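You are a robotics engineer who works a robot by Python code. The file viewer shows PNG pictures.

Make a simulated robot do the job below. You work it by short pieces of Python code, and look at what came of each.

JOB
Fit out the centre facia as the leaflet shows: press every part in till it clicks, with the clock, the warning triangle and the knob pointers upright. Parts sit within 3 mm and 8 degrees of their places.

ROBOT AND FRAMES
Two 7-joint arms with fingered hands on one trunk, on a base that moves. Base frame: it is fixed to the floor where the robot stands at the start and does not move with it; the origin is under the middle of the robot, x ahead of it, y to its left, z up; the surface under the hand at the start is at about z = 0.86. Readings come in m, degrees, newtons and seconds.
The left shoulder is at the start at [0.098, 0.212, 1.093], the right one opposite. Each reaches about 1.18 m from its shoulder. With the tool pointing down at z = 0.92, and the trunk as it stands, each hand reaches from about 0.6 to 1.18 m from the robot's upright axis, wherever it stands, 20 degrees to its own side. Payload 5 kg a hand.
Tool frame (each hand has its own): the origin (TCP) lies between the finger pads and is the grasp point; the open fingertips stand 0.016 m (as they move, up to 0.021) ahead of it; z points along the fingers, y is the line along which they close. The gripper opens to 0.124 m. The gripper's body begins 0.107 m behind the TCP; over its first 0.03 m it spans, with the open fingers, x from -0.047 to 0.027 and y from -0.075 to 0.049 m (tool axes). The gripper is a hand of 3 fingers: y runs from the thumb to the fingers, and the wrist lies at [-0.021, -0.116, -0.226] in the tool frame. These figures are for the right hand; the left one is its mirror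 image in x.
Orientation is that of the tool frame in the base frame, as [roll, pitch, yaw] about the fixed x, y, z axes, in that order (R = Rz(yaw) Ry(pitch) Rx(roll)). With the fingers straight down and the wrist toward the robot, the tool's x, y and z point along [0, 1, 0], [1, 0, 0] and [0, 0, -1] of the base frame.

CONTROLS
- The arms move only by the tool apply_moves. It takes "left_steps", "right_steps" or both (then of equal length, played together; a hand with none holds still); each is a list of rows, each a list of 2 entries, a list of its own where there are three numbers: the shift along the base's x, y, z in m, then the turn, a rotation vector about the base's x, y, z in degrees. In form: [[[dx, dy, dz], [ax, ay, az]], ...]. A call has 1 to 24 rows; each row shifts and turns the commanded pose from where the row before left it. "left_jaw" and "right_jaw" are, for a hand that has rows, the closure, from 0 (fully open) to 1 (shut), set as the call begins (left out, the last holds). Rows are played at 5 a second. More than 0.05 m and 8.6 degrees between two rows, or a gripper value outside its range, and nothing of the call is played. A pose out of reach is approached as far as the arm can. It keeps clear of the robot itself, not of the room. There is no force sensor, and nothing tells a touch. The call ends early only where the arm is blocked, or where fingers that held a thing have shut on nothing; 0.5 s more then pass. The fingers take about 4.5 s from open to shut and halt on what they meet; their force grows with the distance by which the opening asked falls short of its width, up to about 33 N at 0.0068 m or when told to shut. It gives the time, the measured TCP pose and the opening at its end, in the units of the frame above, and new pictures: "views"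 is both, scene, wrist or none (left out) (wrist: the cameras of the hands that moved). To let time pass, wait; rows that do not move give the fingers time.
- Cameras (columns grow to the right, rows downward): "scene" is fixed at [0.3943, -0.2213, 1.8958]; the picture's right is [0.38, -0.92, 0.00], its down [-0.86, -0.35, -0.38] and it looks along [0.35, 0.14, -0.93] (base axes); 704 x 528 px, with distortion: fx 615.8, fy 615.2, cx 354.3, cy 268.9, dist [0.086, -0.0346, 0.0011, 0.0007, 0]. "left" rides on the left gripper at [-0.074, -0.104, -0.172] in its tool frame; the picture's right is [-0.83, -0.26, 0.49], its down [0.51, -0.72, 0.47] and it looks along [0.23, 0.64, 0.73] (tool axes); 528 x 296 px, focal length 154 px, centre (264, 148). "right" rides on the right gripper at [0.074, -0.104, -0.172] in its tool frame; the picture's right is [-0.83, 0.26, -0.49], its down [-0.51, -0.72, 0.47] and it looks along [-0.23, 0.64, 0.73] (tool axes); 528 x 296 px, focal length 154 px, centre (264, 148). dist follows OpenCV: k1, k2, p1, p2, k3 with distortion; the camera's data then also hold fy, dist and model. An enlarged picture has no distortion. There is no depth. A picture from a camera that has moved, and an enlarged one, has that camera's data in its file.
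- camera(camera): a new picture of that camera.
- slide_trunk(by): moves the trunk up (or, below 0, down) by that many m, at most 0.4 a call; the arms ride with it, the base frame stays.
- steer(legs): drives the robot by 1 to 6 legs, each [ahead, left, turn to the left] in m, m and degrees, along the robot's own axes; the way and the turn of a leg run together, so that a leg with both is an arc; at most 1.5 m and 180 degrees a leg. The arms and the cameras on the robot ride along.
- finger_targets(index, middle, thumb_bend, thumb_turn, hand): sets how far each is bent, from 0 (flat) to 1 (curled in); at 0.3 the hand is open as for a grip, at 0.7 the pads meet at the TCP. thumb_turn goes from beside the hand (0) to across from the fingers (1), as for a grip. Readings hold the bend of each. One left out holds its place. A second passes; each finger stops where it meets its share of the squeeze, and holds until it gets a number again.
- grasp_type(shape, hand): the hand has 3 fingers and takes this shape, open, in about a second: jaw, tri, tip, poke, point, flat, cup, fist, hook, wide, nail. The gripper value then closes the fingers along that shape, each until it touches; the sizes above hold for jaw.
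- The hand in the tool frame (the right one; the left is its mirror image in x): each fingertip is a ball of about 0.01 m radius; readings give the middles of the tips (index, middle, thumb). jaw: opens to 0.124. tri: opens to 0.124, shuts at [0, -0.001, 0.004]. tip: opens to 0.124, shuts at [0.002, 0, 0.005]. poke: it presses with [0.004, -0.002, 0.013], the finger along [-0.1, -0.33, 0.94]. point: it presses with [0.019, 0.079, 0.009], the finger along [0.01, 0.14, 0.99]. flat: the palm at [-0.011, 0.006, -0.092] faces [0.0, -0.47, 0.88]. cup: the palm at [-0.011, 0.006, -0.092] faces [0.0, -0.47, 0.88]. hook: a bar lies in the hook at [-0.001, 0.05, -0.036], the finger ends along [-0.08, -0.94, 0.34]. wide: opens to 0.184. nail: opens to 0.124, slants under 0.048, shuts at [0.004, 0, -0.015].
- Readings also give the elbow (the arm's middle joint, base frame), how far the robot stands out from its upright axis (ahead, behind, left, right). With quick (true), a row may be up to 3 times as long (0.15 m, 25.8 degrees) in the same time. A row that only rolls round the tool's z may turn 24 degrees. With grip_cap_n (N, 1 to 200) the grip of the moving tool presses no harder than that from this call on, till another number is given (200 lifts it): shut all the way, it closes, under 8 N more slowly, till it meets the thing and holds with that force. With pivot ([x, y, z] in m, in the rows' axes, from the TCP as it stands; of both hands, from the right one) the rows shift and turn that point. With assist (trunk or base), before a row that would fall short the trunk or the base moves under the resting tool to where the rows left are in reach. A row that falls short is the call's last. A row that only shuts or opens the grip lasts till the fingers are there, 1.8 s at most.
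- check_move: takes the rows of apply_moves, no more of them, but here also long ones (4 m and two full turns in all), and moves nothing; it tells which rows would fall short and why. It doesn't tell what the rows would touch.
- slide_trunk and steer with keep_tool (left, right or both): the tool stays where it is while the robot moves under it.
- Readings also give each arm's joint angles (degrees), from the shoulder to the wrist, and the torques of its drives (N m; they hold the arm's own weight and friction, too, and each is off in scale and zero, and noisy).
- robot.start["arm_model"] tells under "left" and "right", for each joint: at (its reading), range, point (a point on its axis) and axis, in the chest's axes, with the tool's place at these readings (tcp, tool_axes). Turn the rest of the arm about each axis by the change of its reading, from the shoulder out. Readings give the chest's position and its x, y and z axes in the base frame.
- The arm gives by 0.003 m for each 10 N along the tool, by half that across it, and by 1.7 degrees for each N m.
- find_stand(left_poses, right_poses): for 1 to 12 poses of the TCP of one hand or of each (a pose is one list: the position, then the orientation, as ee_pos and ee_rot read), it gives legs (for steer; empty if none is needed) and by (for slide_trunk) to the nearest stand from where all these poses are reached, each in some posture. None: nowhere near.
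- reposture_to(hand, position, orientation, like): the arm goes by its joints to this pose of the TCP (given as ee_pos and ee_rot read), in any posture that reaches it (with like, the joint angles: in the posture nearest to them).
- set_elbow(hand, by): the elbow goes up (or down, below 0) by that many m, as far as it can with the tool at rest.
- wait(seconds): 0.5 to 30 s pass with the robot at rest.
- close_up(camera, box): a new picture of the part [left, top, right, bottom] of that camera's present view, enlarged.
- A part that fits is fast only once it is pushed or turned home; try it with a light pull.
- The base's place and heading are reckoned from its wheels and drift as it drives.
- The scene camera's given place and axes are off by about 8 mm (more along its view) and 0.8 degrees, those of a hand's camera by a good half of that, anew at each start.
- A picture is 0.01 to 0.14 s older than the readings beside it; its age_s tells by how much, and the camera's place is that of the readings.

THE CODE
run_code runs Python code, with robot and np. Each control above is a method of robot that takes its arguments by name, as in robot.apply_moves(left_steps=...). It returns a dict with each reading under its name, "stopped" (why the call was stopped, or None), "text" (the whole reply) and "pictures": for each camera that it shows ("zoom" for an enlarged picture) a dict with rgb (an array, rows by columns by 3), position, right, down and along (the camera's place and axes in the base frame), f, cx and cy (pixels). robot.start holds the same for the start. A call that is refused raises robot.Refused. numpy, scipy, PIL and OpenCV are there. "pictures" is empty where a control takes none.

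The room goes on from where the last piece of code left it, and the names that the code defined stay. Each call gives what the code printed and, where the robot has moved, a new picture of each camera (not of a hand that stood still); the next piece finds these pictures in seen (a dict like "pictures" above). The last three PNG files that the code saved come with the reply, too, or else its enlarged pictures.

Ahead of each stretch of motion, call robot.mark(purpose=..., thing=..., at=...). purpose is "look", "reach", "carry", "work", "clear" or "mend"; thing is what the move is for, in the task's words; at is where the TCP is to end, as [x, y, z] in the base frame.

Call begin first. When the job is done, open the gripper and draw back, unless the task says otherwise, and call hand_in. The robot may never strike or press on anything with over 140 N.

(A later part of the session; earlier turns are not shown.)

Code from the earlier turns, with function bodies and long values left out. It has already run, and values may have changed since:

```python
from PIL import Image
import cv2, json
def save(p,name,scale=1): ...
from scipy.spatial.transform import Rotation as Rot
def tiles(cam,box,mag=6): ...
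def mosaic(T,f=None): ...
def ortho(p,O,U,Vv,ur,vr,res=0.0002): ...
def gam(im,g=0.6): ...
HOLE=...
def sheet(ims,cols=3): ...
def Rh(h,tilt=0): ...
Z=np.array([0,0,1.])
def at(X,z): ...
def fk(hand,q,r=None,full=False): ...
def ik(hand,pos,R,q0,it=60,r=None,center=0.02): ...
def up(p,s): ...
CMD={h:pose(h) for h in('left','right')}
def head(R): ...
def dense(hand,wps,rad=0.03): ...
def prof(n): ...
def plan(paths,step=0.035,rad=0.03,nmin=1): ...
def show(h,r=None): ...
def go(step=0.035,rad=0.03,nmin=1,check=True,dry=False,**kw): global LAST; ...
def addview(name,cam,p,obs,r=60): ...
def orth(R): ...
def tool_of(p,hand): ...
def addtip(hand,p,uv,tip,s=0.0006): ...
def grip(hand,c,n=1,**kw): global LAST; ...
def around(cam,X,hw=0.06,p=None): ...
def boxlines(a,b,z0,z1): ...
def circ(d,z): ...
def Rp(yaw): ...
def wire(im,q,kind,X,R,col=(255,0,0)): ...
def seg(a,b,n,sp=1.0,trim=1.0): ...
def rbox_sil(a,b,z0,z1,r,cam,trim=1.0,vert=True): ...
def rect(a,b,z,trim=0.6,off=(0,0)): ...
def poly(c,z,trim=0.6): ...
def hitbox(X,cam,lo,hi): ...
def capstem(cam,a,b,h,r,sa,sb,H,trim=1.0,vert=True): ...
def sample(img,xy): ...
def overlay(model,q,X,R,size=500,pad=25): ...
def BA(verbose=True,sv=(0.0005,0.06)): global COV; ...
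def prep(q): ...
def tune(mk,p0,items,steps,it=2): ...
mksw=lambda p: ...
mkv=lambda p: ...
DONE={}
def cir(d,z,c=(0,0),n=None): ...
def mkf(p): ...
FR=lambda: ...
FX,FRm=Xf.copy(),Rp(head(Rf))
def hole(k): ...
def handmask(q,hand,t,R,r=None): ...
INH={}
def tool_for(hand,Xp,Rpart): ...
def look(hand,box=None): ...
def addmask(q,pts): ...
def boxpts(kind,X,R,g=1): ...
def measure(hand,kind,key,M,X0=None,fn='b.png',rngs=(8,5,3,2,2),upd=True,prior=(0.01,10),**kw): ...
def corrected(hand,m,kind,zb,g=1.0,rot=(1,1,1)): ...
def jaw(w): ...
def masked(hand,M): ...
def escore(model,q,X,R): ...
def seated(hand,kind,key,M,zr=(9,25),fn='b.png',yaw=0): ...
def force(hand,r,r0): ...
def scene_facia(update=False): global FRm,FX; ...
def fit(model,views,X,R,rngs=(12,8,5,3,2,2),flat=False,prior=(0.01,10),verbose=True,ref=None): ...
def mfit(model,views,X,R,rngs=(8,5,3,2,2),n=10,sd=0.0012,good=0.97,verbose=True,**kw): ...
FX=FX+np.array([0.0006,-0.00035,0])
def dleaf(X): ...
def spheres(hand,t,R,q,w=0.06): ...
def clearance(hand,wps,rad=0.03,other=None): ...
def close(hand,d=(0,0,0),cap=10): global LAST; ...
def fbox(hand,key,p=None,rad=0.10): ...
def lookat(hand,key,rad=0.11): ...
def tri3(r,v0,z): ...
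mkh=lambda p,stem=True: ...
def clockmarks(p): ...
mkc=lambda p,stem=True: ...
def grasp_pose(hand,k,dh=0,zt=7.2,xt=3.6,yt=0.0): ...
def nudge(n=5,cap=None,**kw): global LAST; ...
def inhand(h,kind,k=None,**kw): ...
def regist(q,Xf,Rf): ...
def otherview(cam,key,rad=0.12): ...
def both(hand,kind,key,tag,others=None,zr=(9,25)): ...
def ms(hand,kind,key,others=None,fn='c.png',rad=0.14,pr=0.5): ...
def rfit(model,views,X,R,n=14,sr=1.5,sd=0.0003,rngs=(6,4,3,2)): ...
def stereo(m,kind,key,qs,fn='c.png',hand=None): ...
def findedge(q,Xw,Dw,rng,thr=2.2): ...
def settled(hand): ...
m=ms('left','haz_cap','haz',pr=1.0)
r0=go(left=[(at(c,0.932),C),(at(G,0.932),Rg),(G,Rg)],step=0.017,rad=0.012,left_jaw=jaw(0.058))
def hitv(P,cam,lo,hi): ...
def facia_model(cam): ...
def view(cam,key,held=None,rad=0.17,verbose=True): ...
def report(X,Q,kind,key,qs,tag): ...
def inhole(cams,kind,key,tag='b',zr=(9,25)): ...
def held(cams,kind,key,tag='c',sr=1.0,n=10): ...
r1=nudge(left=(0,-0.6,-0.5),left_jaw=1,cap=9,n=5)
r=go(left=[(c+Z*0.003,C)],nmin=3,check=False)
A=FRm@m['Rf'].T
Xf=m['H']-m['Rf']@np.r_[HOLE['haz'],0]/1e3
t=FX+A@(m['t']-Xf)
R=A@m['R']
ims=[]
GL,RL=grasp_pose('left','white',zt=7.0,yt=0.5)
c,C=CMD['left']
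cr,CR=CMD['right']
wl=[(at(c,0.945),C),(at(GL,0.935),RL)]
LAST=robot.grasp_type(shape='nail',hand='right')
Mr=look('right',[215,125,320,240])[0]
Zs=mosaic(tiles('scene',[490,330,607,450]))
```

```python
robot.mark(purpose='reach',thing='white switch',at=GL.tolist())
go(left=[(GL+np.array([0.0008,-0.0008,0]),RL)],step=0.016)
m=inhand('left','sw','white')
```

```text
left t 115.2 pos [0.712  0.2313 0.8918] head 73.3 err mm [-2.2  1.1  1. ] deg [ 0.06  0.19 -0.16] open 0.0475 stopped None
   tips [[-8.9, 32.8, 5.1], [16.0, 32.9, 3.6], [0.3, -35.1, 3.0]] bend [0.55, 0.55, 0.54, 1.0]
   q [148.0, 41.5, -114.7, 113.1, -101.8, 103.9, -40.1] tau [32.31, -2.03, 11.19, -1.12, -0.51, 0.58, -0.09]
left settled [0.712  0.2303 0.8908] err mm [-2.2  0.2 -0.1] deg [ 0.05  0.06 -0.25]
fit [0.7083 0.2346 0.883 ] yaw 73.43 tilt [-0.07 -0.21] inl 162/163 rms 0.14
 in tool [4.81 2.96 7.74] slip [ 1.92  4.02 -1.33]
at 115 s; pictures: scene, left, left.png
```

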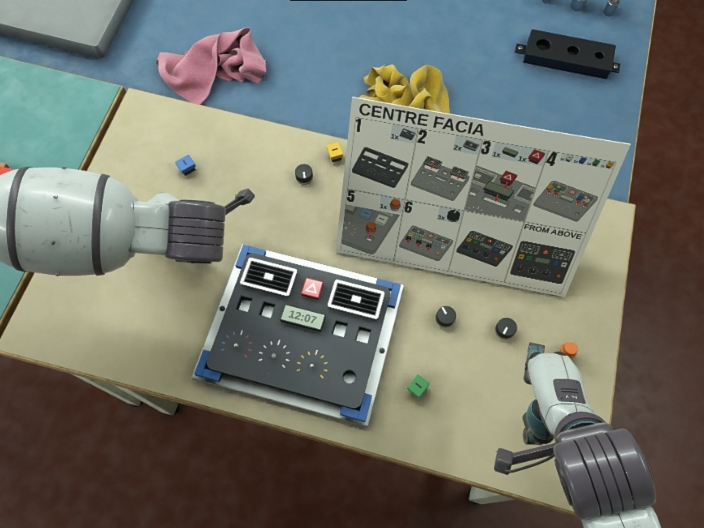

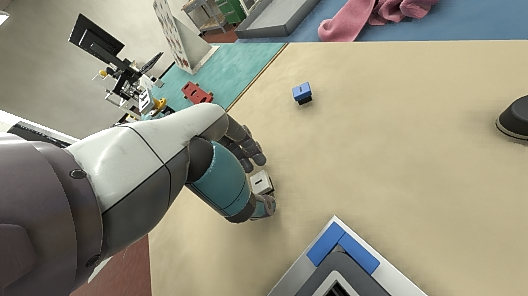

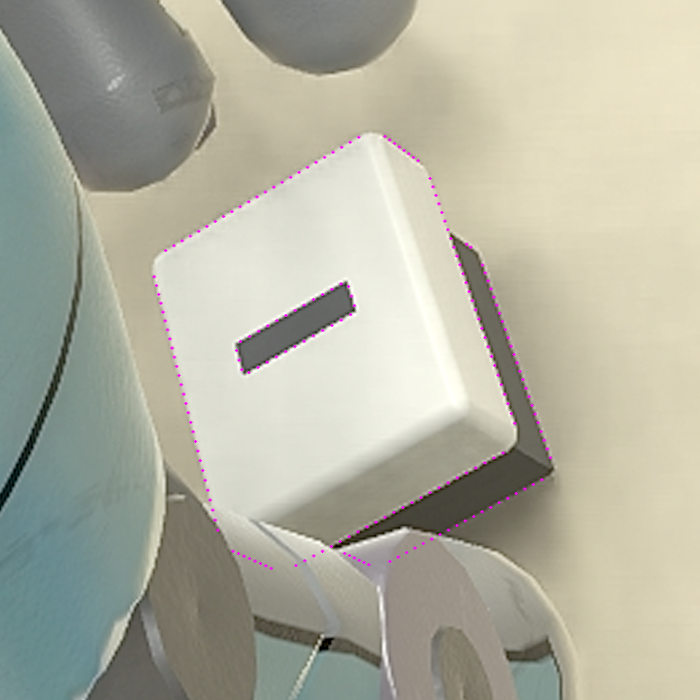

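```python
nudge(left=(1.1,2.0,0.7),left_jaw=1,cap=10,n=7)
INH['left']=(np.array([3.4,0.4,7.3])/1e3,INH['left'][1])
m=inhand('left','sw')
```

```text
left t 116.8 pos [0.7119 0.2342 0.891 ] head 73.3 err mm [-1.8  1.8  0.9] deg [ 0.06  0.19 -0.16] open 0.0264 stopped None
   tips [[-9.0, 19.4, 4.8], [16.2, 21.2, 4.1], [-0.1, -24.6, 3.0]] bend [0.64, 0.62, 0.6, 1.0]
   q [148.0, 41.7, -114.8, 113.1, -102.0, 103.8, -40.2] tau [31.64, -3.49, 10.38, -0.98, -0.53, 0.64, 0.08]
left settled [0.7133 0.2322 0.8904] err mm [-0.3 -0.2  0.3] deg [ 0.01  0.11 -0.24]
fit [0.7089 0.2342 0.8834] yaw 70.19 tilt [0.92 0.25] inl 121/122 rms 0.13
 in tool [4.81 0.61 7.03] slip [ 1.41  0.21 -0.27]
at 117 s; pictures: scene, left, left.png
```

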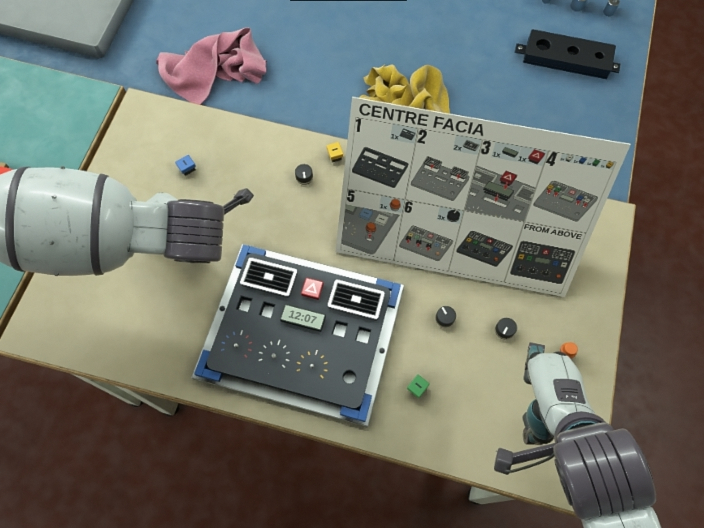

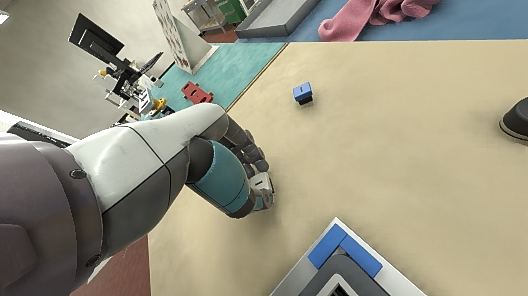

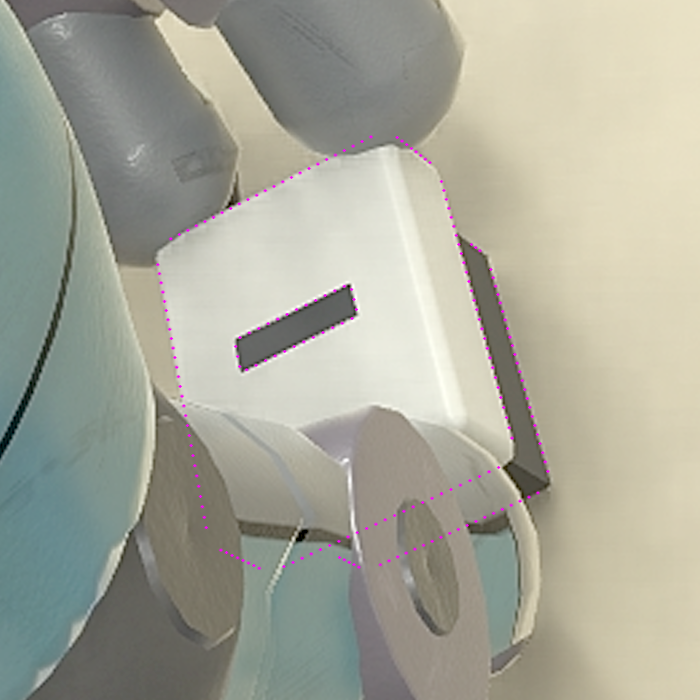

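```python
def lift_check(hand,kind,dz=0.007):
    c,C=CMD[hand]; x0,Q0=INH[hand]
    go(**{hand:[(c+Z*dz,C)]},nmin=2); m=inhand(hand,kind); x,Q=INH[hand]
    d=np.linalg.norm(x-x0)*1e3; a=np.degrees(Rot.from_matrix(Q@Q0.T).magnitude()); print('moved in hand %.2f mm %.2f deg'%(d,a)); return d<1.5 and a<4
def carry(hand,key,zb=0.007,h=0.024,err=(0,0,0),zt=0.95,yaw=None,via=(),step=0.03):
    c,C=CMD[hand]; tp,tR=tool_for(hand,hole(key)+Z*(h+zb),FRm if yaw is None else Rp(yaw)); tp=tp-FRm@np.array(err)/1e3
    wps=[(at(c,zt),C)]+list(via)+[(at(tp,zt),tR),(tp,tR)]; cl=clearance(hand,wps,0.02); assert min(cl)>0.02
    return go(**{hand:wps},step=step,rad=0.02)
robot.mark(purpose='carry',thing='white switch',at=tool_for('left',hole('white')+Z*.02,FRm)[0].tolist())
assert lift_check('left','sw')
r0=carry('left','white',err=(1.2,-0.8,-1))
m=held(['left','right'],'sw','white')
```

```text
left t 117.6 pos [0.7128 0.2317 0.8957] head 73.3 err mm [-0.9 -0.7 -1.4] deg [ 0.06  0.19 -0.16] open 0.0251 stopped None
   tips [[-9.0, 19.4, 4.8], [16.2, 21.2, 4.1], [-0.1, -24.6, 3.0]] bend [0.63, 0.62, 0.6, 1.0]
   q [148.3, 41.7, -114.4, 113.0, -101.6, 104.2, -40.5] tau [32.25, -3.47, 10.15, -1.31, -0.47, 0.63, -0.13]
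left settled [0.7117 0.2318 0.8945] err mm [-1.9 -0.6 -2.6] deg [ 0.02  0.13 -0.13]
fit [0.707  0.2337 0.8873] yaw 70.79 tilt [2.38 0.4 ] inl 119/122 rms 0.12
 in tool [5.01 0.39 7.24] slip [ 0.19 -0.22  0.21]
moved in hand 0.36 mm 1.52 deg
clearance leaflet (np.float64(0.095), 0, 433) other arm (np.float64(0.094), (9, 9), 578) end q [ 145.   16. -102.  114. -113.   86.  -71.] e 0.0000
left t 121.4 pos [ 0.6682 -0.1342  0.9253] head 8.7 err mm [-0.7  0.7  0.4] deg [-0.09  0.13  0.15] open 0.0232 stopped None
   tips [[-9.0, 19.4, 4.8], [16.1, 22.0, 5.2], [0.2, -24.7, 3.9]] bend [0.63, 0.62, 0.61, 1.0]
   q [146.8, 15.6, -103.8, 113.9, -111.8, 84.0, -69.8] tau [31.77, 2.1, 10.74, -2.46, -0.74, 0.13, 0.18]
left settled [ 0.6698 -0.1343  0.9241] err mm [ 0.8  0.6 -0.9] deg [-0.12  0.29  0.09]
fit [ 0.5792 -0.0024  0.8852] yaw 6.04 tilt [ 0.14 -0.01] inl 456/485 rms 0.28
fit [ 0.5782 -0.0041  0.8862] yaw 5.94 tilt [ 0.08 -0.05] inl 668/711 rms 0.28
  starts [244, 244, 244, 244, 244, 244, 244, 243, 243, 148]
fit [ 0.668  -0.1321  0.9175] yaw 6.97 tilt [-0.79  1.27] inl 245/285 rms 0.24
 == white top [ 0.75 -0.11 31.97] bottom [1.31 0.17 7.98] rot [ 0.64 -1.35  0.97] | in tool [ 4.2  -0.17  7.  ] TCP rel [ 4.67  0.14 39.13]
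    in-hand change [-0.81 -0.56 -0.24] [-0.78 -1.26 -0.91] arm err uvz [ 1.11 -0.36 -0.27]
at 121 s; pictures: scene, left, left.png, c.png
```

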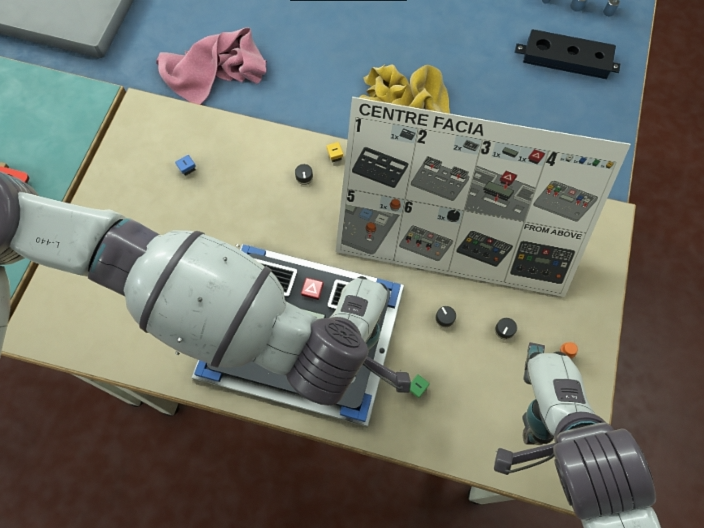

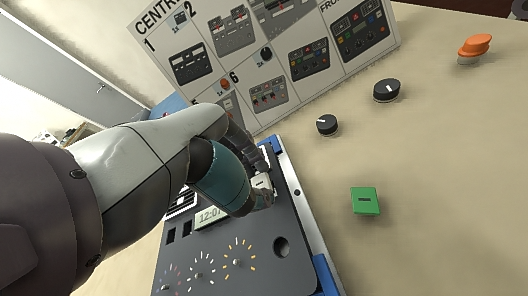

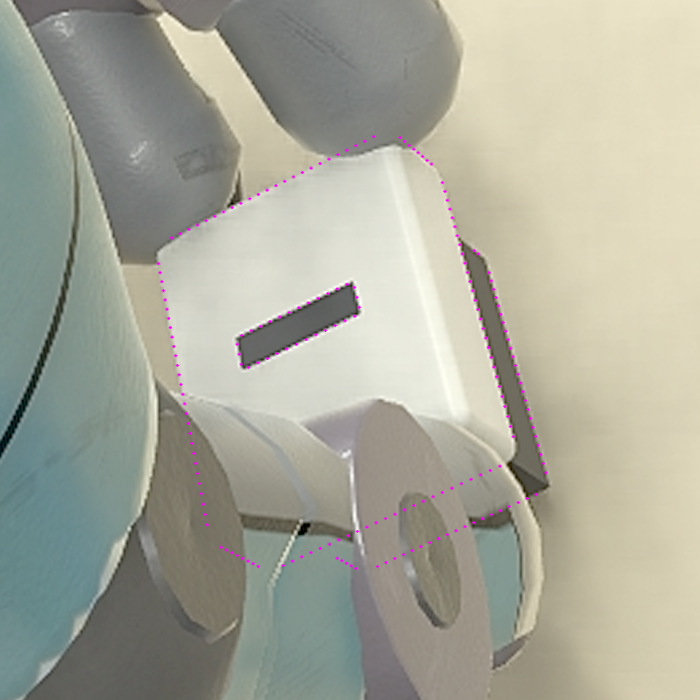

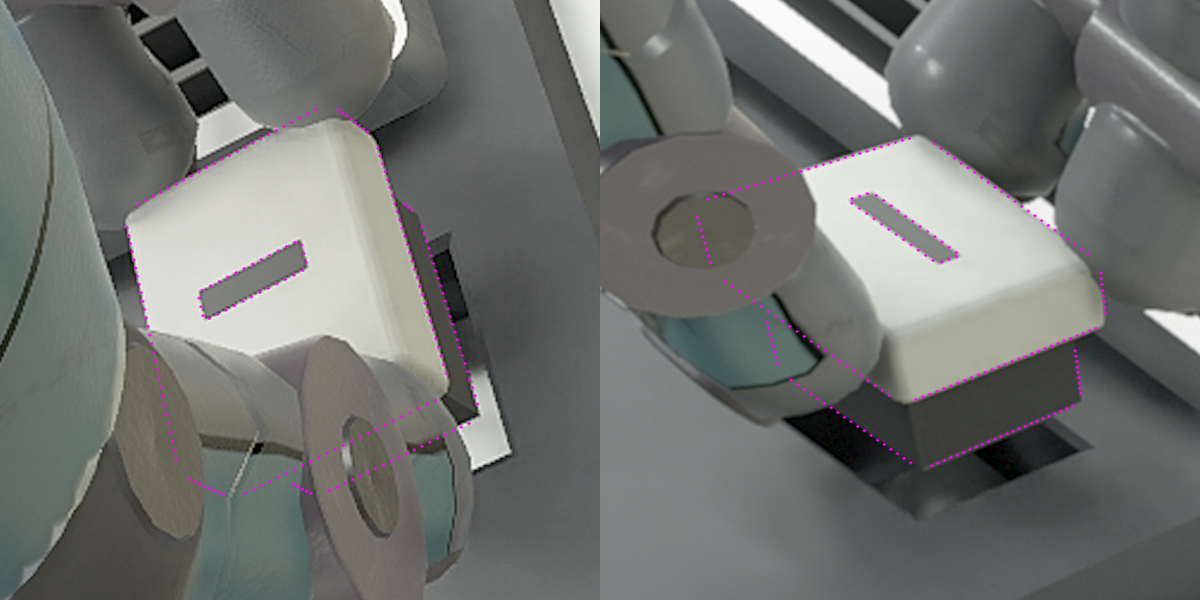

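```python
def approach(hand,m,kind,zb,g=0.85,rot=(1,1,1),frac=0.35):
    tp,tR=corrected(hand,m,kind,zb,g,tuple(np.array(rot)/g)); c,C=CMD[hand]
    r=go(**{hand:[(at(tp,c[2]+(tp[2]-c[2])*frac),tR),(tp,tR)]},nmin=4,rad=0.0005,check=False); return r
r=approach('left',m,'sw',1.2); force('left',r,r0)
m=held(['left','right'],'sw','white')
```

```text
left t 122.6 pos [ 0.6683 -0.1362  0.9191] head 7.5 err mm [-0.7 -1.7  1. ] deg [-0.12 -0.17 -0.09] open 0.0233 stopped None
   tips [[-9.2, 19.3, 4.5], [16.1, 22.0, 5.2], [0.2, -24.7, 3.9]] bend [0.63, 0.62, 0.61, 1.0]
   q [146.5, 15.2, -104.3, 113.5, -111.7, 83.9, -71.3] tau [32.27, 2.27, 11.6, -2.15, -0.76, 0.03, 0.11]
   force on world N [-0.8 -0.1  1.4]
left settled [ 0.6697 -0.1349  0.9175] err mm [ 0.6 -0.5 -0.5] deg [-0.18 -0.07 -0.1 ]
fit [ 0.5792 -0.0032  0.8855] yaw 6.03 tilt [ 0.1 -0. ] inl 439/469 rms 0.27
fit [ 0.5783 -0.0041  0.8862] yaw 5.95 tilt [ 0.1  -0.03] inl 624/655 rms 0.27
  starts [250, 250, 250, 250, 250, 250, 249, 249, 248, 248]
fit [ 0.6681 -0.1314  0.9105] yaw 5.06 tilt [-0.14  0.54] inl 248/287 rms 0.27
 == white top [ 0.08  0.05 24.99] bottom [0.31 0.09 0.99] rot [ 0.09 -0.55 -0.93] | in tool [ 4.49 -0.03  7.17] TCP rel [ 4.46  0.12 32.23]
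    in-hand change [0.29 0.14 0.16] [ 0.25 -0.47  0.74] arm err uvz [ 1.28 -0.52 -0.31]
at 123 s; pictures: scene, left, c.png
```

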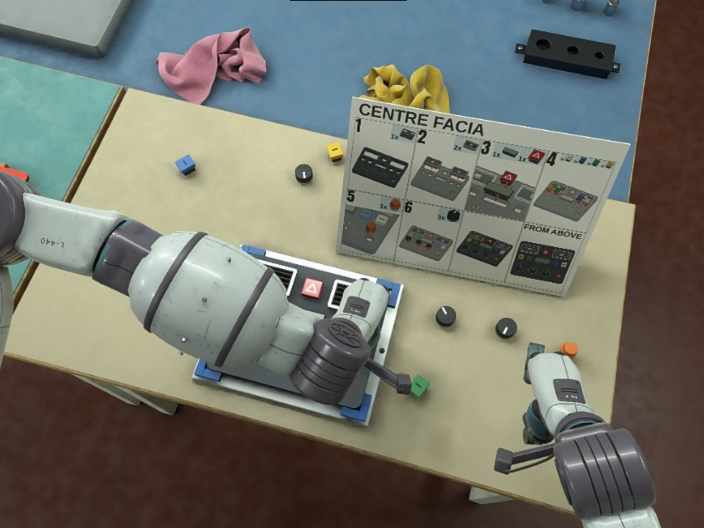

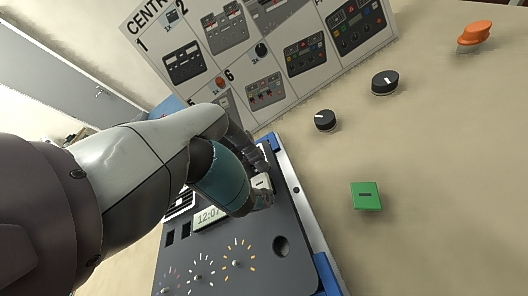

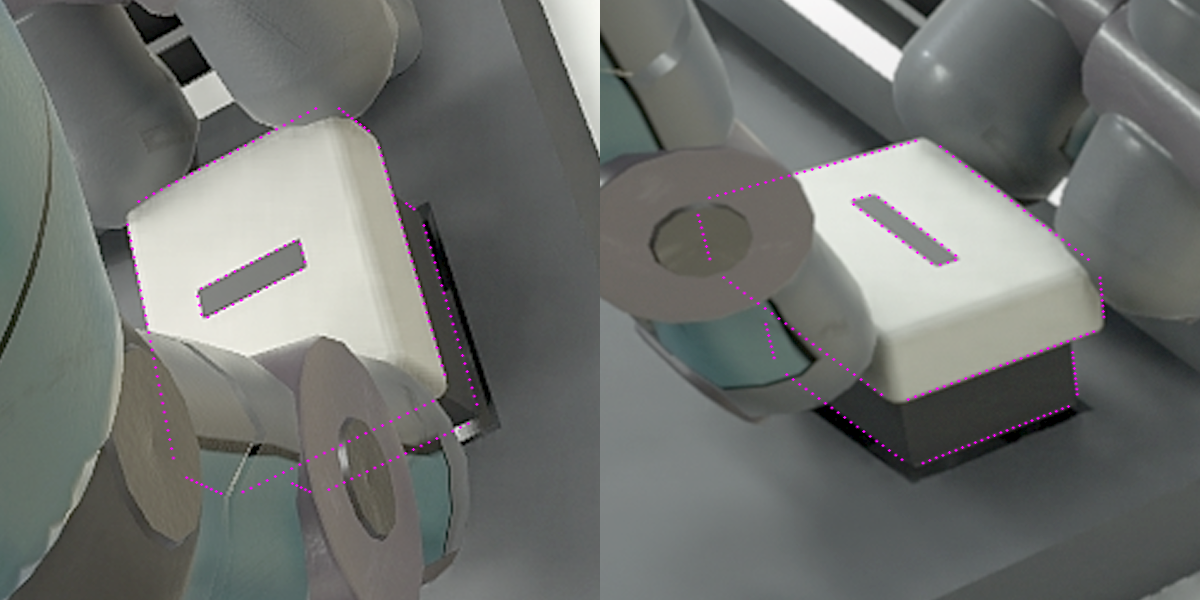

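```python
r0=LAST
r=approach('left',m,'sw',-2.0,0.5,(0,0,0.5),0.15); F=force('left',r,r0)
m=held(['left','right'],'sw_cap','white',n=4,sr=.5)
if m['bot'][2]<-1.2 and F[2]>-2.5:
    r=approach('left',m,'sw',-5.5,0.01,(0,0,0),0.15); F=force('left',r,r0)
    m=held(['left','right'],'sw_cap','white',n=4,sr=.5)
```

```text
left t 123.6 pos [ 0.6678 -0.1338  0.9151] head 7.9 err mm [-1.2  0.5  0. ] deg [-0.22 -0.18 -0.16] open 0.0233 stopped None
   tips [[-9.2, 19.3, 4.5], [16.1, 22.0, 5.2], [0.2, -24.7, 3.9]] bend [0.63, 0.62, 0.61, 1.0]
   q [146.3, 15.2, -104.5, 113.7, -111.9, 84.1, -70.6] tau [32.73, 3.11, 10.74, -1.06, -0.73, 0.22, 0.1]
   force on world N [-0.5  1.1  0.2]
left settled [ 0.6683 -0.1329  0.9148] err mm [-0.7  1.4 -0.2] deg [-0.19 -0.08 -0.13]
fit [ 0.5784 -0.0022  0.886 ] yaw 5.97 tilt [ 0.06 -0.04] inl 449/491 rms 0.27
fit [ 0.5782 -0.0042  0.8863] yaw 5.94 tilt [ 0.09 -0.04] inl 638/682 rms 0.29
  starts [195, 195, 195, 195]
fit [ 0.6677 -0.1304  0.9072] yaw 5.70 tilt [0.13 1.28] inl 195/211 rms 0.22
 == white top [-0.98 -0.31 21.69] bottom [-0.45 -0.42 -2.31] rot [-0.26 -1.26 -0.29] | in tool [4.44 0.02 7.3 ] TCP rel [ 3.35 -0.25 29.06]
    in-hand change [-0.05  0.05  0.13] [ 0.34 -0.64 -0.16] arm err uvz [ 0.32 -0.88 -0.48]
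left t 124.6 pos [ 0.6687 -0.1345  0.9123] head 8.0 err mm [-0.3 -0.2  0.4] deg [-0.22 -0.18 -0.06] open 0.0235 stopped None
   tips [[-9.2, 19.3, 4.5], [16.1, 22.0, 5.2], [0.2, -24.7, 3.9]] bend [0.63, 0.62, 0.61, 1.0]
   q [146.1, 15.1, -104.6, 113.6, -112.2, 84.0, -70.5] tau [32.73, 2.71, 10.09, -2.66, -0.81, 0.18, 0.09]
   force on world N [ 1.2  0.6 -1.3]
left settled [ 0.6677 -0.1329  0.9109] err mm [-1.3  1.4 -1. ] deg [-0.19 -0.06 -0.07]
fit [ 0.5776 -0.0021  0.8857] yaw 6.02 tilt [ 0.12 -0.  ] inl 445/477 rms 0.28
fit [ 0.5782 -0.0041  0.8863] yaw 5.95 tilt [ 0.09 -0.04] inl 627/666 rms 0.28
  starts [200, 200, 200, 200]
fit [ 0.6677 -0.1307  0.9038] yaw 5.69 tilt [0.36 1.1 ] inl 199/210 rms 0.23
 == white top [-0.73 -0.31 18.22] bottom [-0.28 -0.51 -5.77] rot [-0.47 -1.06 -0.31] | in tool [ 4.41 -0.08  7.1 ] TCP rel [ 3.57 -0.16 25.39]
    in-hand change [-0.03 -0.09 -0.2 ] [0.24 0.17 0.03] arm err uvz [ 0.54 -0.79 -0.96]
at 125 s; pictures: scene, left, c.png
```

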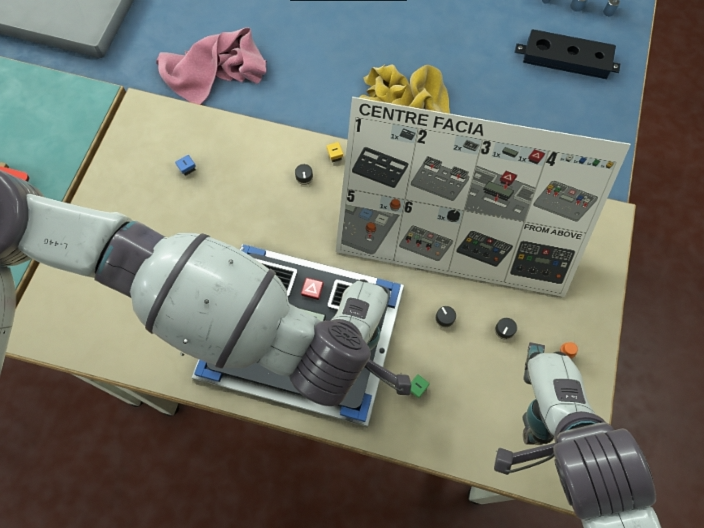

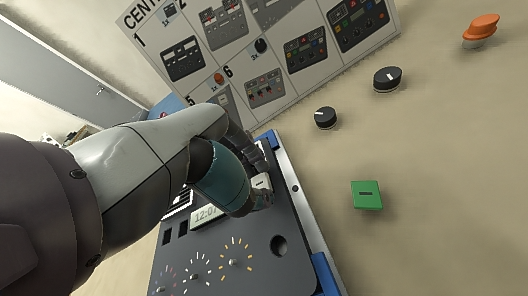

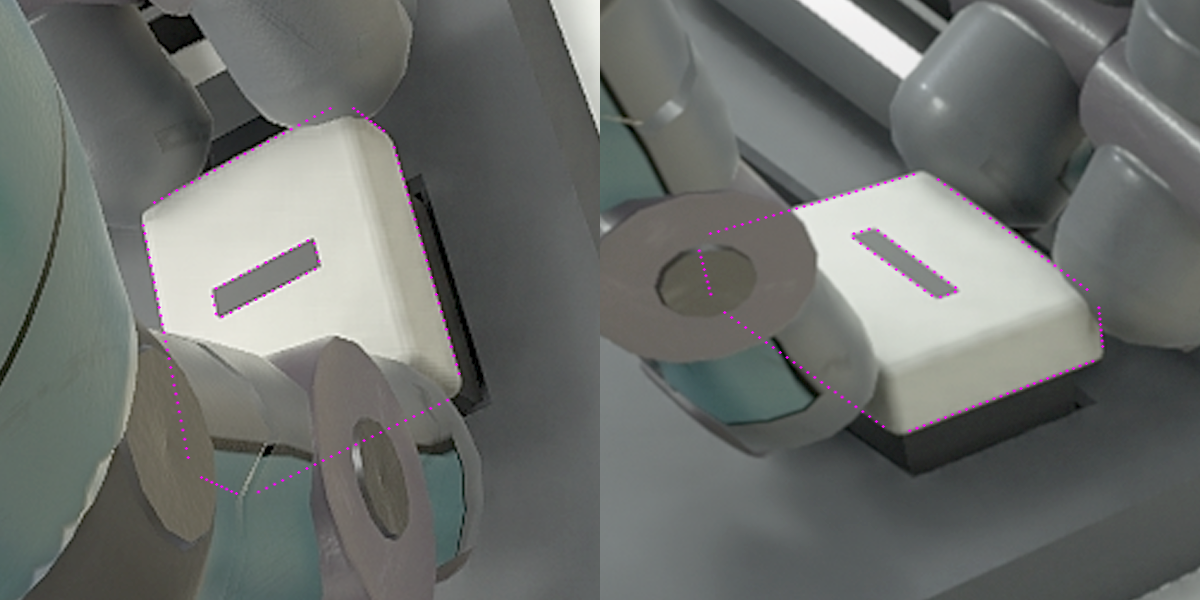

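```python
def to_press(hand,key,m):
    c,C=CMD[hand]; err=m['t']-c; s=1 if hand=='left' else -1; Rg=Rh(round(head(C)/90)*90+6.0)
    tp=hole(key)+Z*0.0345-Rg[:,0]*s*0.0036-Rg[:,1]*0.027-err
    r=go(**{hand:[(at(c,tp[2]),C),(tp,Rg)]},step=0.012,rad=0.003,check=False); return r
robot.mark(purpose='work',thing='white switch',at=(hole('white')+Z*.03-FRm[:,1]*.027).tolist())
grip('left',jaw(0.031))
r0=to_press('left','white',m)
s=inhole(['left','right'],'sw_cap','white')
```

```text
left t 125.8 pos [ 0.6685 -0.1344  0.9128] head 8.0 err mm [-0.5 -0.1  0.9] deg [-0.12 -0.17 -0.06] open 0.0305 stopped None
   tips [[-9.0, 25.3, 5.0], [15.1, 24.4, 5.1], [-0.1, -28.0, 3.7]] bend [0.61, 0.6, 0.59, 1.0]
   q [146.1, 15.1, -104.6, 113.7, -112.2, 84.1, -70.5] tau [33.23, 1.98, 10.81, -3.25, -0.79, 0.09, 0.04]
left t 127.1 pos [ 0.639  -0.1376  0.9193] head 6.0 err mm [-3.3 -0.4 -1.7] deg [-0.  0. -0.] open 0.0306 stopped None
   tips [[-9.1, 24.5, 4.8], [16.1, 26.7, 4.6], [0.1, -27.3, 3.6]] bend [0.6, 0.6, 0.6, 1.0]
   q [147.0, 14.9, -103.3, 116.4, -110.6, 85.2, -70.5] tau [31.85, 3.34, 10.16, -1.48, -0.84, 0.17, -0.1]
left settled [ 0.6416 -0.1383  0.9197] err mm [-0.7 -1.1 -1.3] deg [-0.02  0.09 -0.13]
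fit [ 0.5793 -0.0041  0.8854] yaw 6.07 tilt [0.03 0.05] inl 441/461 rms 0.25
fit [ 0.5782 -0.0041  0.8863] yaw 5.94 tilt [ 0.1  -0.05] inl 688/731 rms 0.33
fit [ 0.6682 -0.1311  0.8976] yaw 6.71 tilt [-0.49  0.47] inl 198/224 rms 0.23
 == white top [-0.27  0.19 12.05] bottom [ -0.06   0.37 -11.95] rot [ 0.43 -0.52  0.71] | in tool [ 4.37 28.43 22.21] TCP rel [  4.01 -28.24  34.28]
at 127 s; pictures: scene, left, b.png
```

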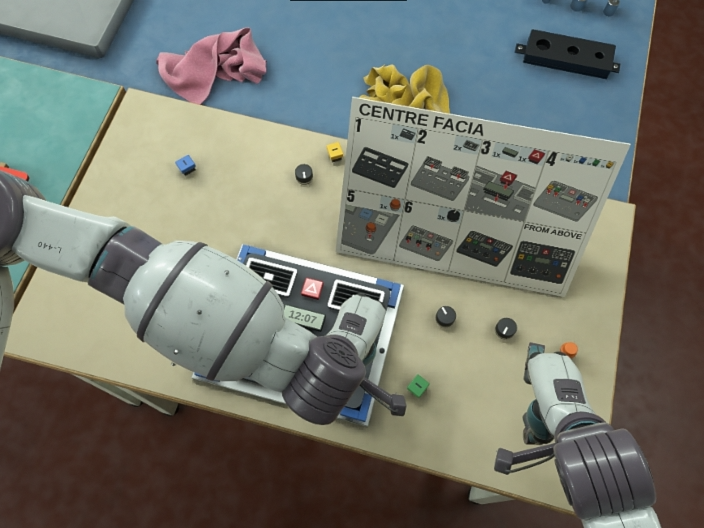

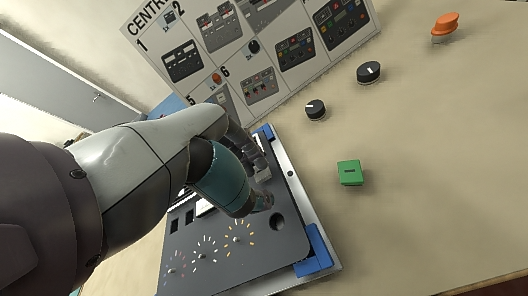

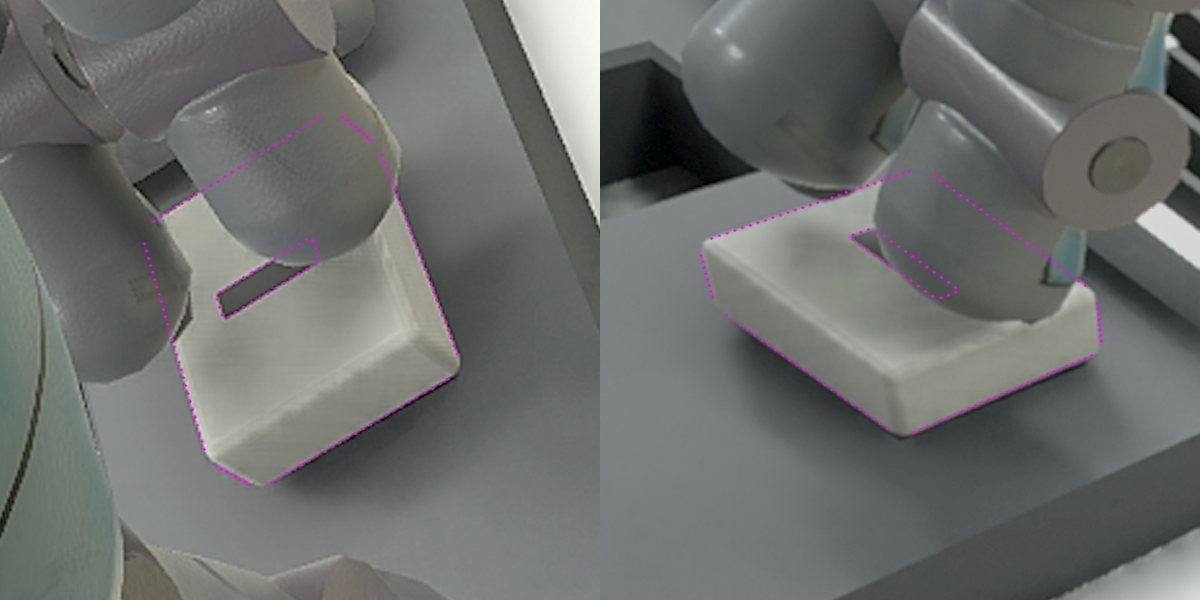

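```python
def press(hand,s,over=0.017,contact=29.7):
    c,C=CMD[hand]; r1=LAST
    r=go(**{hand:[(c-Z*((s['tcp'][2]-contact)/1e3+over),C)]},step=0.005,check=False,grip_cap_n=200); force(hand,r,r1); return c
robot.mark(purpose='work',thing='white switch',at=(hole('white')+Z*.03-FRm[:,1]*.027).tolist())
up0=press('left',s)
s=inhole(['left','right'],'sw_cap','white')
```

```text
left t 128.8 pos [ 0.6405 -0.1373  0.9141] head 6.1 err mm [-1.8 -0.1 14.7] deg [-0.33 -1.64  0.11] open 0.0323 stopped None
   tips [[-8.0, 23.2, 3.7], [15.2, 24.0, 4.5], [0.1, -27.3, 3.6]] bend [0.61, 0.61, 0.6, 1.0]
   q [146.8, 14.6, -104.6, 116.8, -112.9, 84.7, -68.8] tau [20.42, -0.86, 2.86, 1.01, 1.81, -0.64, -0.44]
   force on world N [ -1.4  -1.2 -19.1]
left settled [ 0.6429 -0.1368  0.9123] err mm [ 0.6  0.4 12.9] deg [-0.33 -1.47  0.05]
fit [ 0.5787 -0.0023  0.8858] yaw 6.02 tilt [ 0.11 -0.06] inl 433/461 rms 0.25
fit [ 0.5792 -0.0038  0.8859] yaw 5.98 tilt [ 0.04 -0.09] inl 694/748 rms 0.29
fit [ 0.668  -0.1314  0.8964] yaw 5.85 tilt [-0.29 -0.21] inl 175/202 rms 0.25
 == white top [ 0.01 -0.03 10.86] bottom [ -0.06   0.1  -13.14] rot [ 0.31  0.17 -0.15] | in tool [ 4.57 25.78 16.59] TCP rel [  4.43 -26.25  26.79]
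at 129 s; pictures: scene, left, b.png
```

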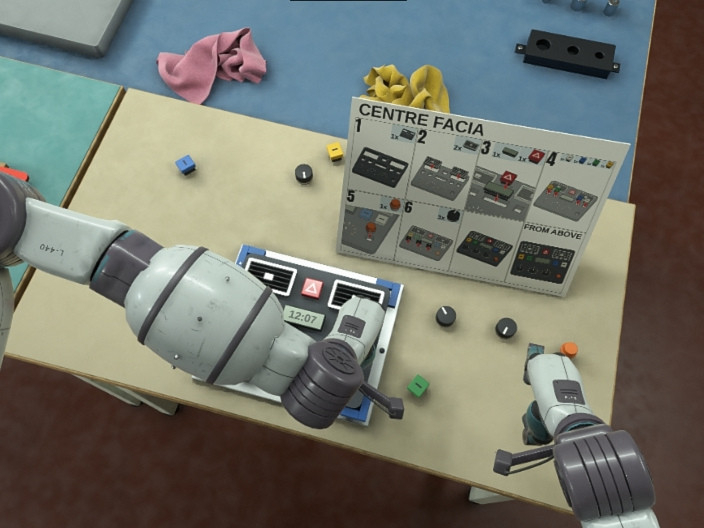

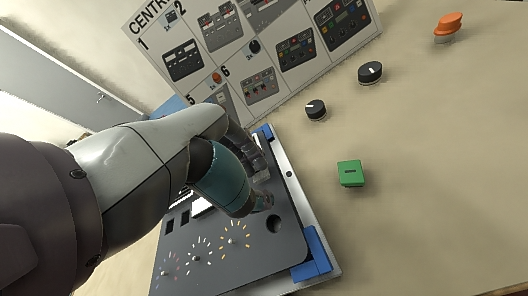

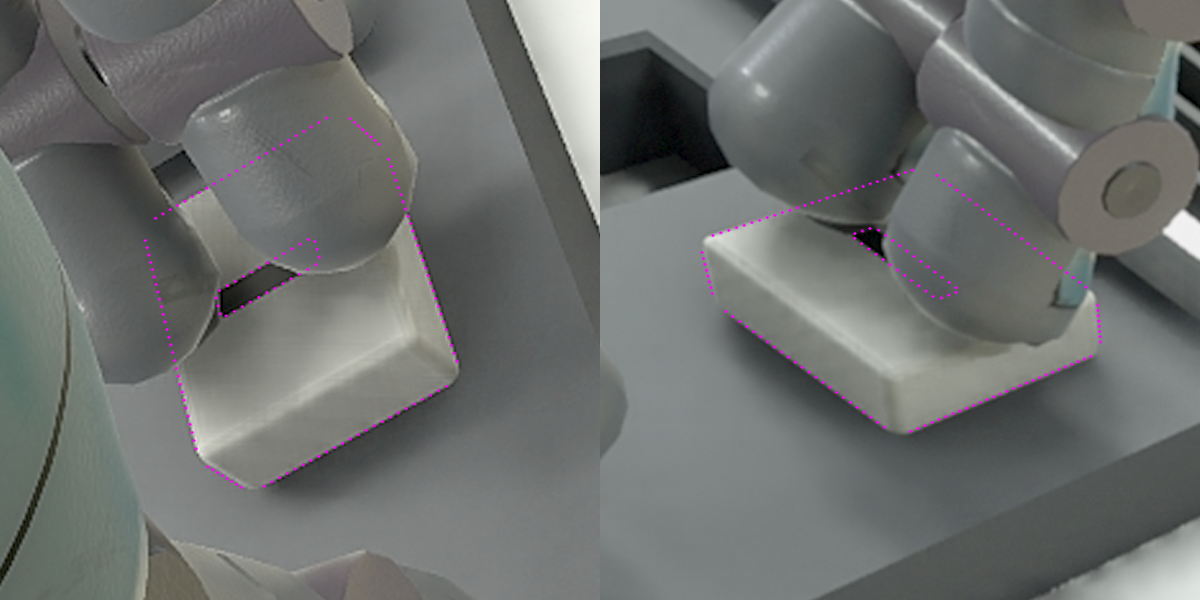

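```python
A0=s['qs'][0]
Mx=mosaic(tiles('left',[305,20,505,150])); qx=dict(Mx); qx.update({k:A0[k] for k in('position','right','down','along')})
save(qx,'a.png')
GL,RL=grasp_pose('left','blue',zt=7.0,yt=0.5)
c,C=CMD['left']
for dh in(0,90):
    G_,R_=grasp_pose('left','blue',dh,zt=7.0,yt=0.5)
    wl=[(at(c,0.945),C),(at(G_,0.945),R_),(G_,R_)]
    clearance('left',wl); go(left=wl,dry=True)
```

```text
clearance leaflet (np.float64(0.062), 1, 227) other arm (np.float64(0.087), (9, 9), 41) end q [ 126.   57.  -88.   89.  -89.   56. -172.] e 0.0542
CHECK: left hand would fall short: row 16, 17 (row 16: joint 7 at its end (1 is at the shoulder); short by 0.016 m and 2.0 degrees; another posture of the arm reaches the last pose; with assist the robot looks for a place from which the rows are in reach)
left fingertips at the last pose, as now bent (base frame): [[0.877, 0.289, 0.887], [0.89, 0.308, 0.887], [0.839, 0.324, 0.887]]
clearance leaflet (np.float64(0.072), 0, 206) other arm (np.float64(0.087), (9, 9), 41) end q [ 140.   44. -109.   92. -116.   91.  -75.] e 0.0000
CHECK: every row is in reach
left fingertips at the last pose, as now bent (base frame): [[0.886, 0.324, 0.887], [0.867, 0.336, 0.887], [0.851, 0.286, 0.887]]
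at 129 s; pictures: scene, a.png
```

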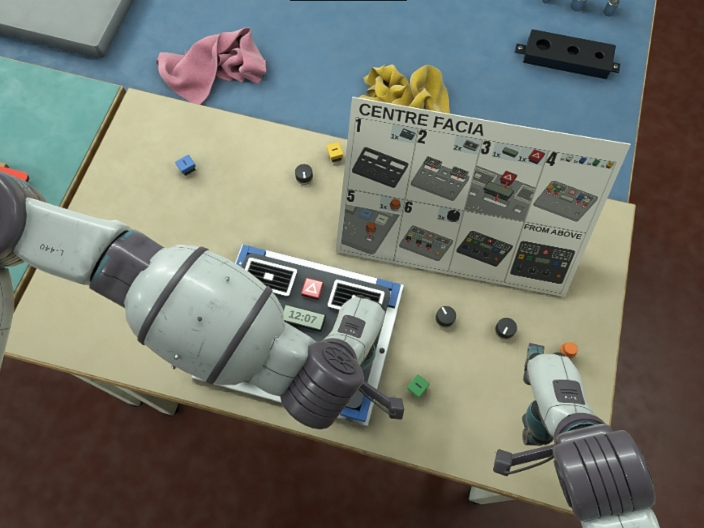

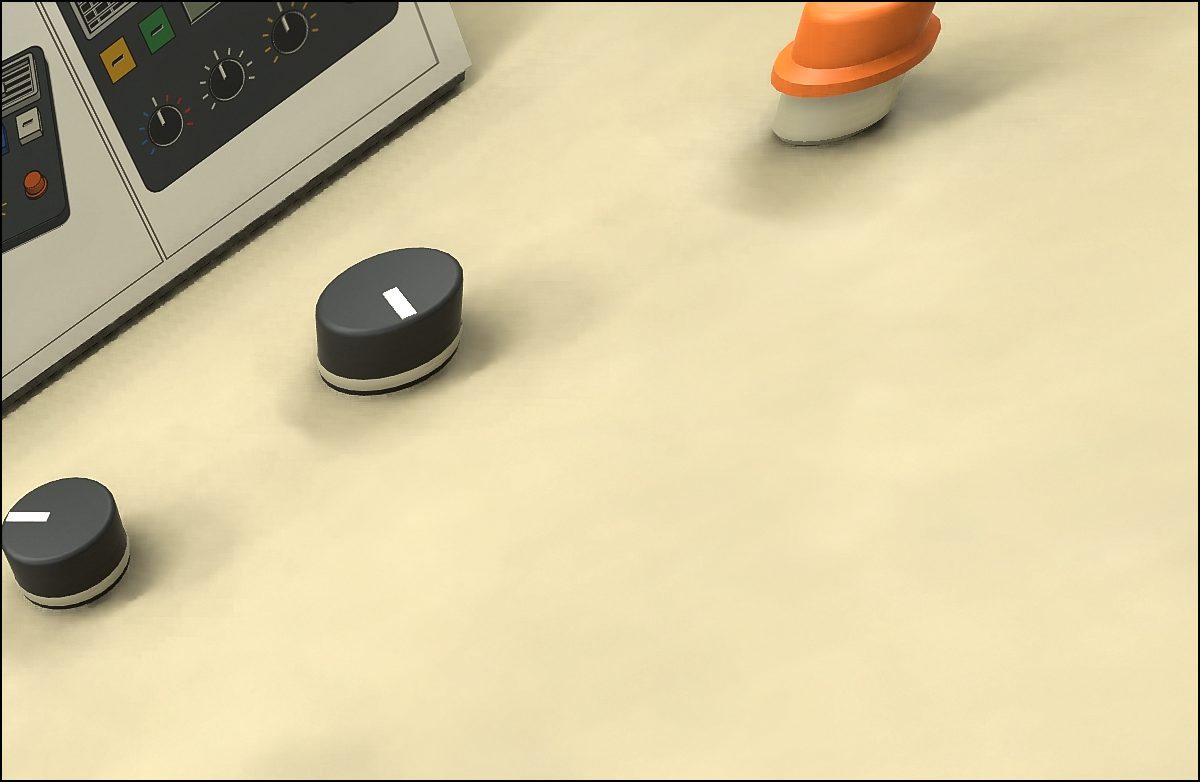

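```python
Mx=mosaic(tiles('left',[305,0,505,150])); qx=dict(Mx); qx.update({k:A0[k] for k in('position','right','down','along')}); QX=qx
for tx,ty,dh in((5,0,0),(-5,0,0),(0,5,0),(0,-5,0),(0,0,4),(0,0,7)):
    R_=Rh(-33.9+dh)@Rot.from_euler('xy',[tx,ty],degrees=True).as_matrix()
    t=robot.check_move(**plan({'left':[(at(c,0.945),C),(at(GL,0.945),R_),(GL,R_)]}))['text']; print(tx,ty,dh,t.split('\n')[0][:150])
    q=np.array(LAST['left_joint angles'],float); q[4]+=180;q[5]*=-1;q[6]+=180; q,e=ik('left',GL,R_,q); print('    j7',round(q[6]-180,1),q.round(0))
GY,RY=grasp_pose('right','yellow',-90)
q=LAST['right_joint angles']
for P_,R_ in((at(hole('green'),.93),Rh(6)),(np.array([.8,.12,.96]),Rh(-30)),(at(GY,.94),RY),(GY,RY),(at(hole('yellow'),.92),Rh(-84))):
    q,e=ik('right',P_,R_,q); S,rr=spheres('right',P_,R_,q,0.04); d=dleaf(S)-rr; print(P_,q.round(0),round(e,4),'leaf',d.min().round(3),d.argmin(),'elbow',fk('right',q,full=True)[2][3].round(2))
```

```text
5 0 0 left hand would fall short: row 16, 17 (row 16: joint 7 at its end (1 is at the shoulder); short by 0.02 m and 2.0 degrees; another posture of the arm
    j7 -183.4 [ 140.   54. -108.   87.  101.  -53.   -3.]
-5 0 0 left hand would fall short: row 16, 17 (row 16: joint 7 at its end (1 is at the shoulder); short by 0.014 m and 1.0 degrees; another posture of the ar
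    j7 -183.6 [ 142.   58. -111.   92.  101.  -41.   -4.]
0 5 0 left hand would fall short: row 16, 17 (row 16: joint 7 at its end (1 is at the shoulder); short by 0.008 m and 1.0 degrees; another posture of the ar
    j7 -179.1 [ 142.   56. -111.   92.   93.  -46.    1.]
0 -5 0 left hand would fall short: row 16, 17 (row 16: joint 7 at its end (1 is at the shoulder); short by 0.025 m and 2.0 degrees; another posture of the ar
    j7 -187.2 [ 139.   56. -107.   86.  107.  -48.   -7.]
0 0 4 left hand would fall short: row 17 (row 17: joint 7 at its end (1 is at the shoulder); short by 0.014 m and 1.0 degrees; another posture of the arm re
    j7 -176.4 [ 141.   56. -110.   91.   96.  -47.    4.]
0 0 7 every row is in reach
    j7 -171.3 [ 142.   56. -110.   92.   93.  -47.    9.]
[0.6499 0.0417 0.93  ] [ 118.   30.  -74.  124. -126.   99. -101.] 0.0 leaf 0.132 1 elbow [ 0.53 -0.42  1.05]
[0.8  0.12 0.96] [ 131.   11.  -85.   89. -121.  106.  -78.] 0.0 leaf 0.081 2 elbow [ 0.57 -0.27  1.14]
[1.0011 0.057  0.94  ] [ 131.   -3.  -92.   41. -122.   95.  -88.] 0.0 leaf 0.046 6 elbow [ 0.57 -0.15  1.14]
[1.0011 0.057  0.891 ] [ 129.   -3.  -95.   43. -121.   92.  -86.] 0.0 leaf 0.048 16 elbow [ 0.57 -0.15  1.12]
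[0.6455 0.0834 0.92  ] [ 149.    5. -109.   98.  -75.  108.  -11.] 0.0 leaf 0.16 0 elbow [ 0.54 -0.22  1.27]
at 129 s; pictures: scene, 1481_zoom.png, 1482_zoom.png, 1483_zoom.png
```

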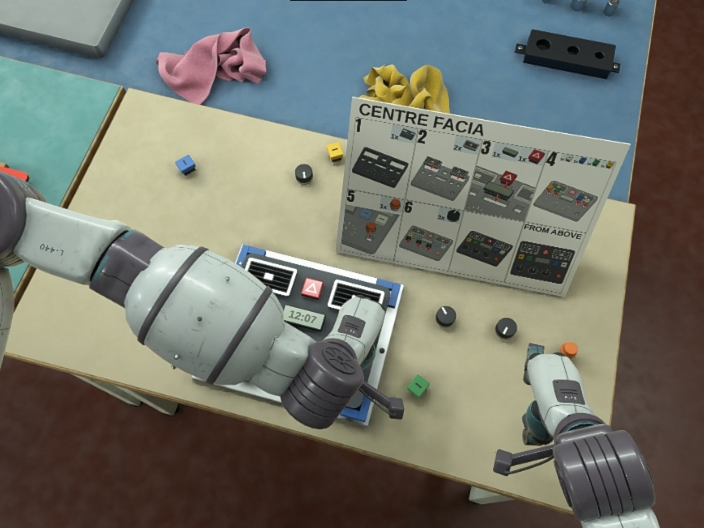

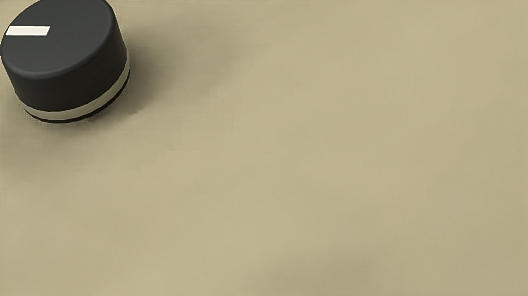

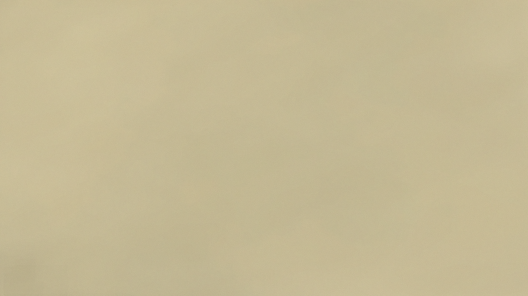

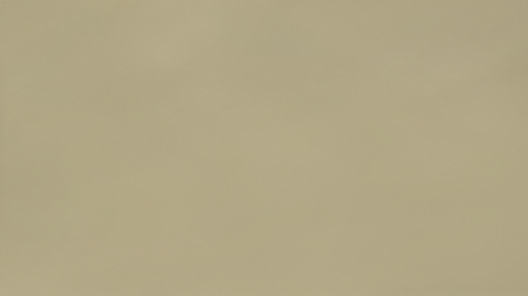

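```python
DONE['white']='sw'
GL,RL=grasp_pose('left','blue',8.5,zt=7.0,yt=0.5,xt=4.0)
GL=GL+np.array([0.001,0,0])
wl=[(at(c,0.945),C),(at(GL,0.945),RL),(GL,RL)]
robot.mark(purpose='reach',thing='blue switch',at=GL.tolist())
go(left=wl,left_jaw=jaw(0.048),rad=0.022)
m=inhand('left','sw','blue')
s=inhole(['right','scene'],'sw_cap','white')
```

```text
left t 133.2 pos [0.8613 0.3065 0.8903] head -25.2 err mm [-2.4 -1.4 -0.6] deg [0.18 0.14 0.18] open 0.0499 stopped None
   tips [[-7.9, 34.2, 4.5], [14.9, 35.0, 4.3], [0.2, -35.7, 4.5]] bend [0.54, 0.54, 0.53, 1.0]
   q [140.0, 56.7, -106.9, 92.4, -89.8, 48.4, -168.0] tau [32.86, -3.91, 12.03, 0.13, 0.08, -0.95, 0.11]
left settled [0.8635 0.3074 0.8909] err mm [-0.2 -0.4 -0.1] deg [0.21 0.09 0.1 ]
fit [0.8659 0.3117 0.8831] yaw -33.73 tilt [-0.37 -0.1 ] inl 147/157 rms 0.20
 in tool [4.86 0.32 7.79] slip [0.45 0.4  0.69]
right settled [ 0.6404 -0.4068  0.9696] err mm [ 0.4  3.2 -0.4] deg [-0.09 -0.26 -0.29]
fit [ 0.5799 -0.0037  0.8851] yaw 5.88 tilt [0.03 0.03] inl 1025/1036 rms 0.28
fit [ 0.5783 -0.0041  0.8856] yaw 5.99 tilt [-0. -0.] inl 1314/1314 rms 0.27
fit [ 0.668  -0.1314  0.8964] yaw 6.27 tilt [ 0.23 -0.23] inl 284/296 rms 0.30
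 == white top [ 0.06 -0.04 10.87] bottom [ -0.04  -0.12 -13.13] rot [-0.2   0.25  0.27] | in tool [261.05  93.18  73.3 ] TCP rel [271.25 -57.17  84.33]
at 133 s; pictures: scene, left, left.png, b.png
```

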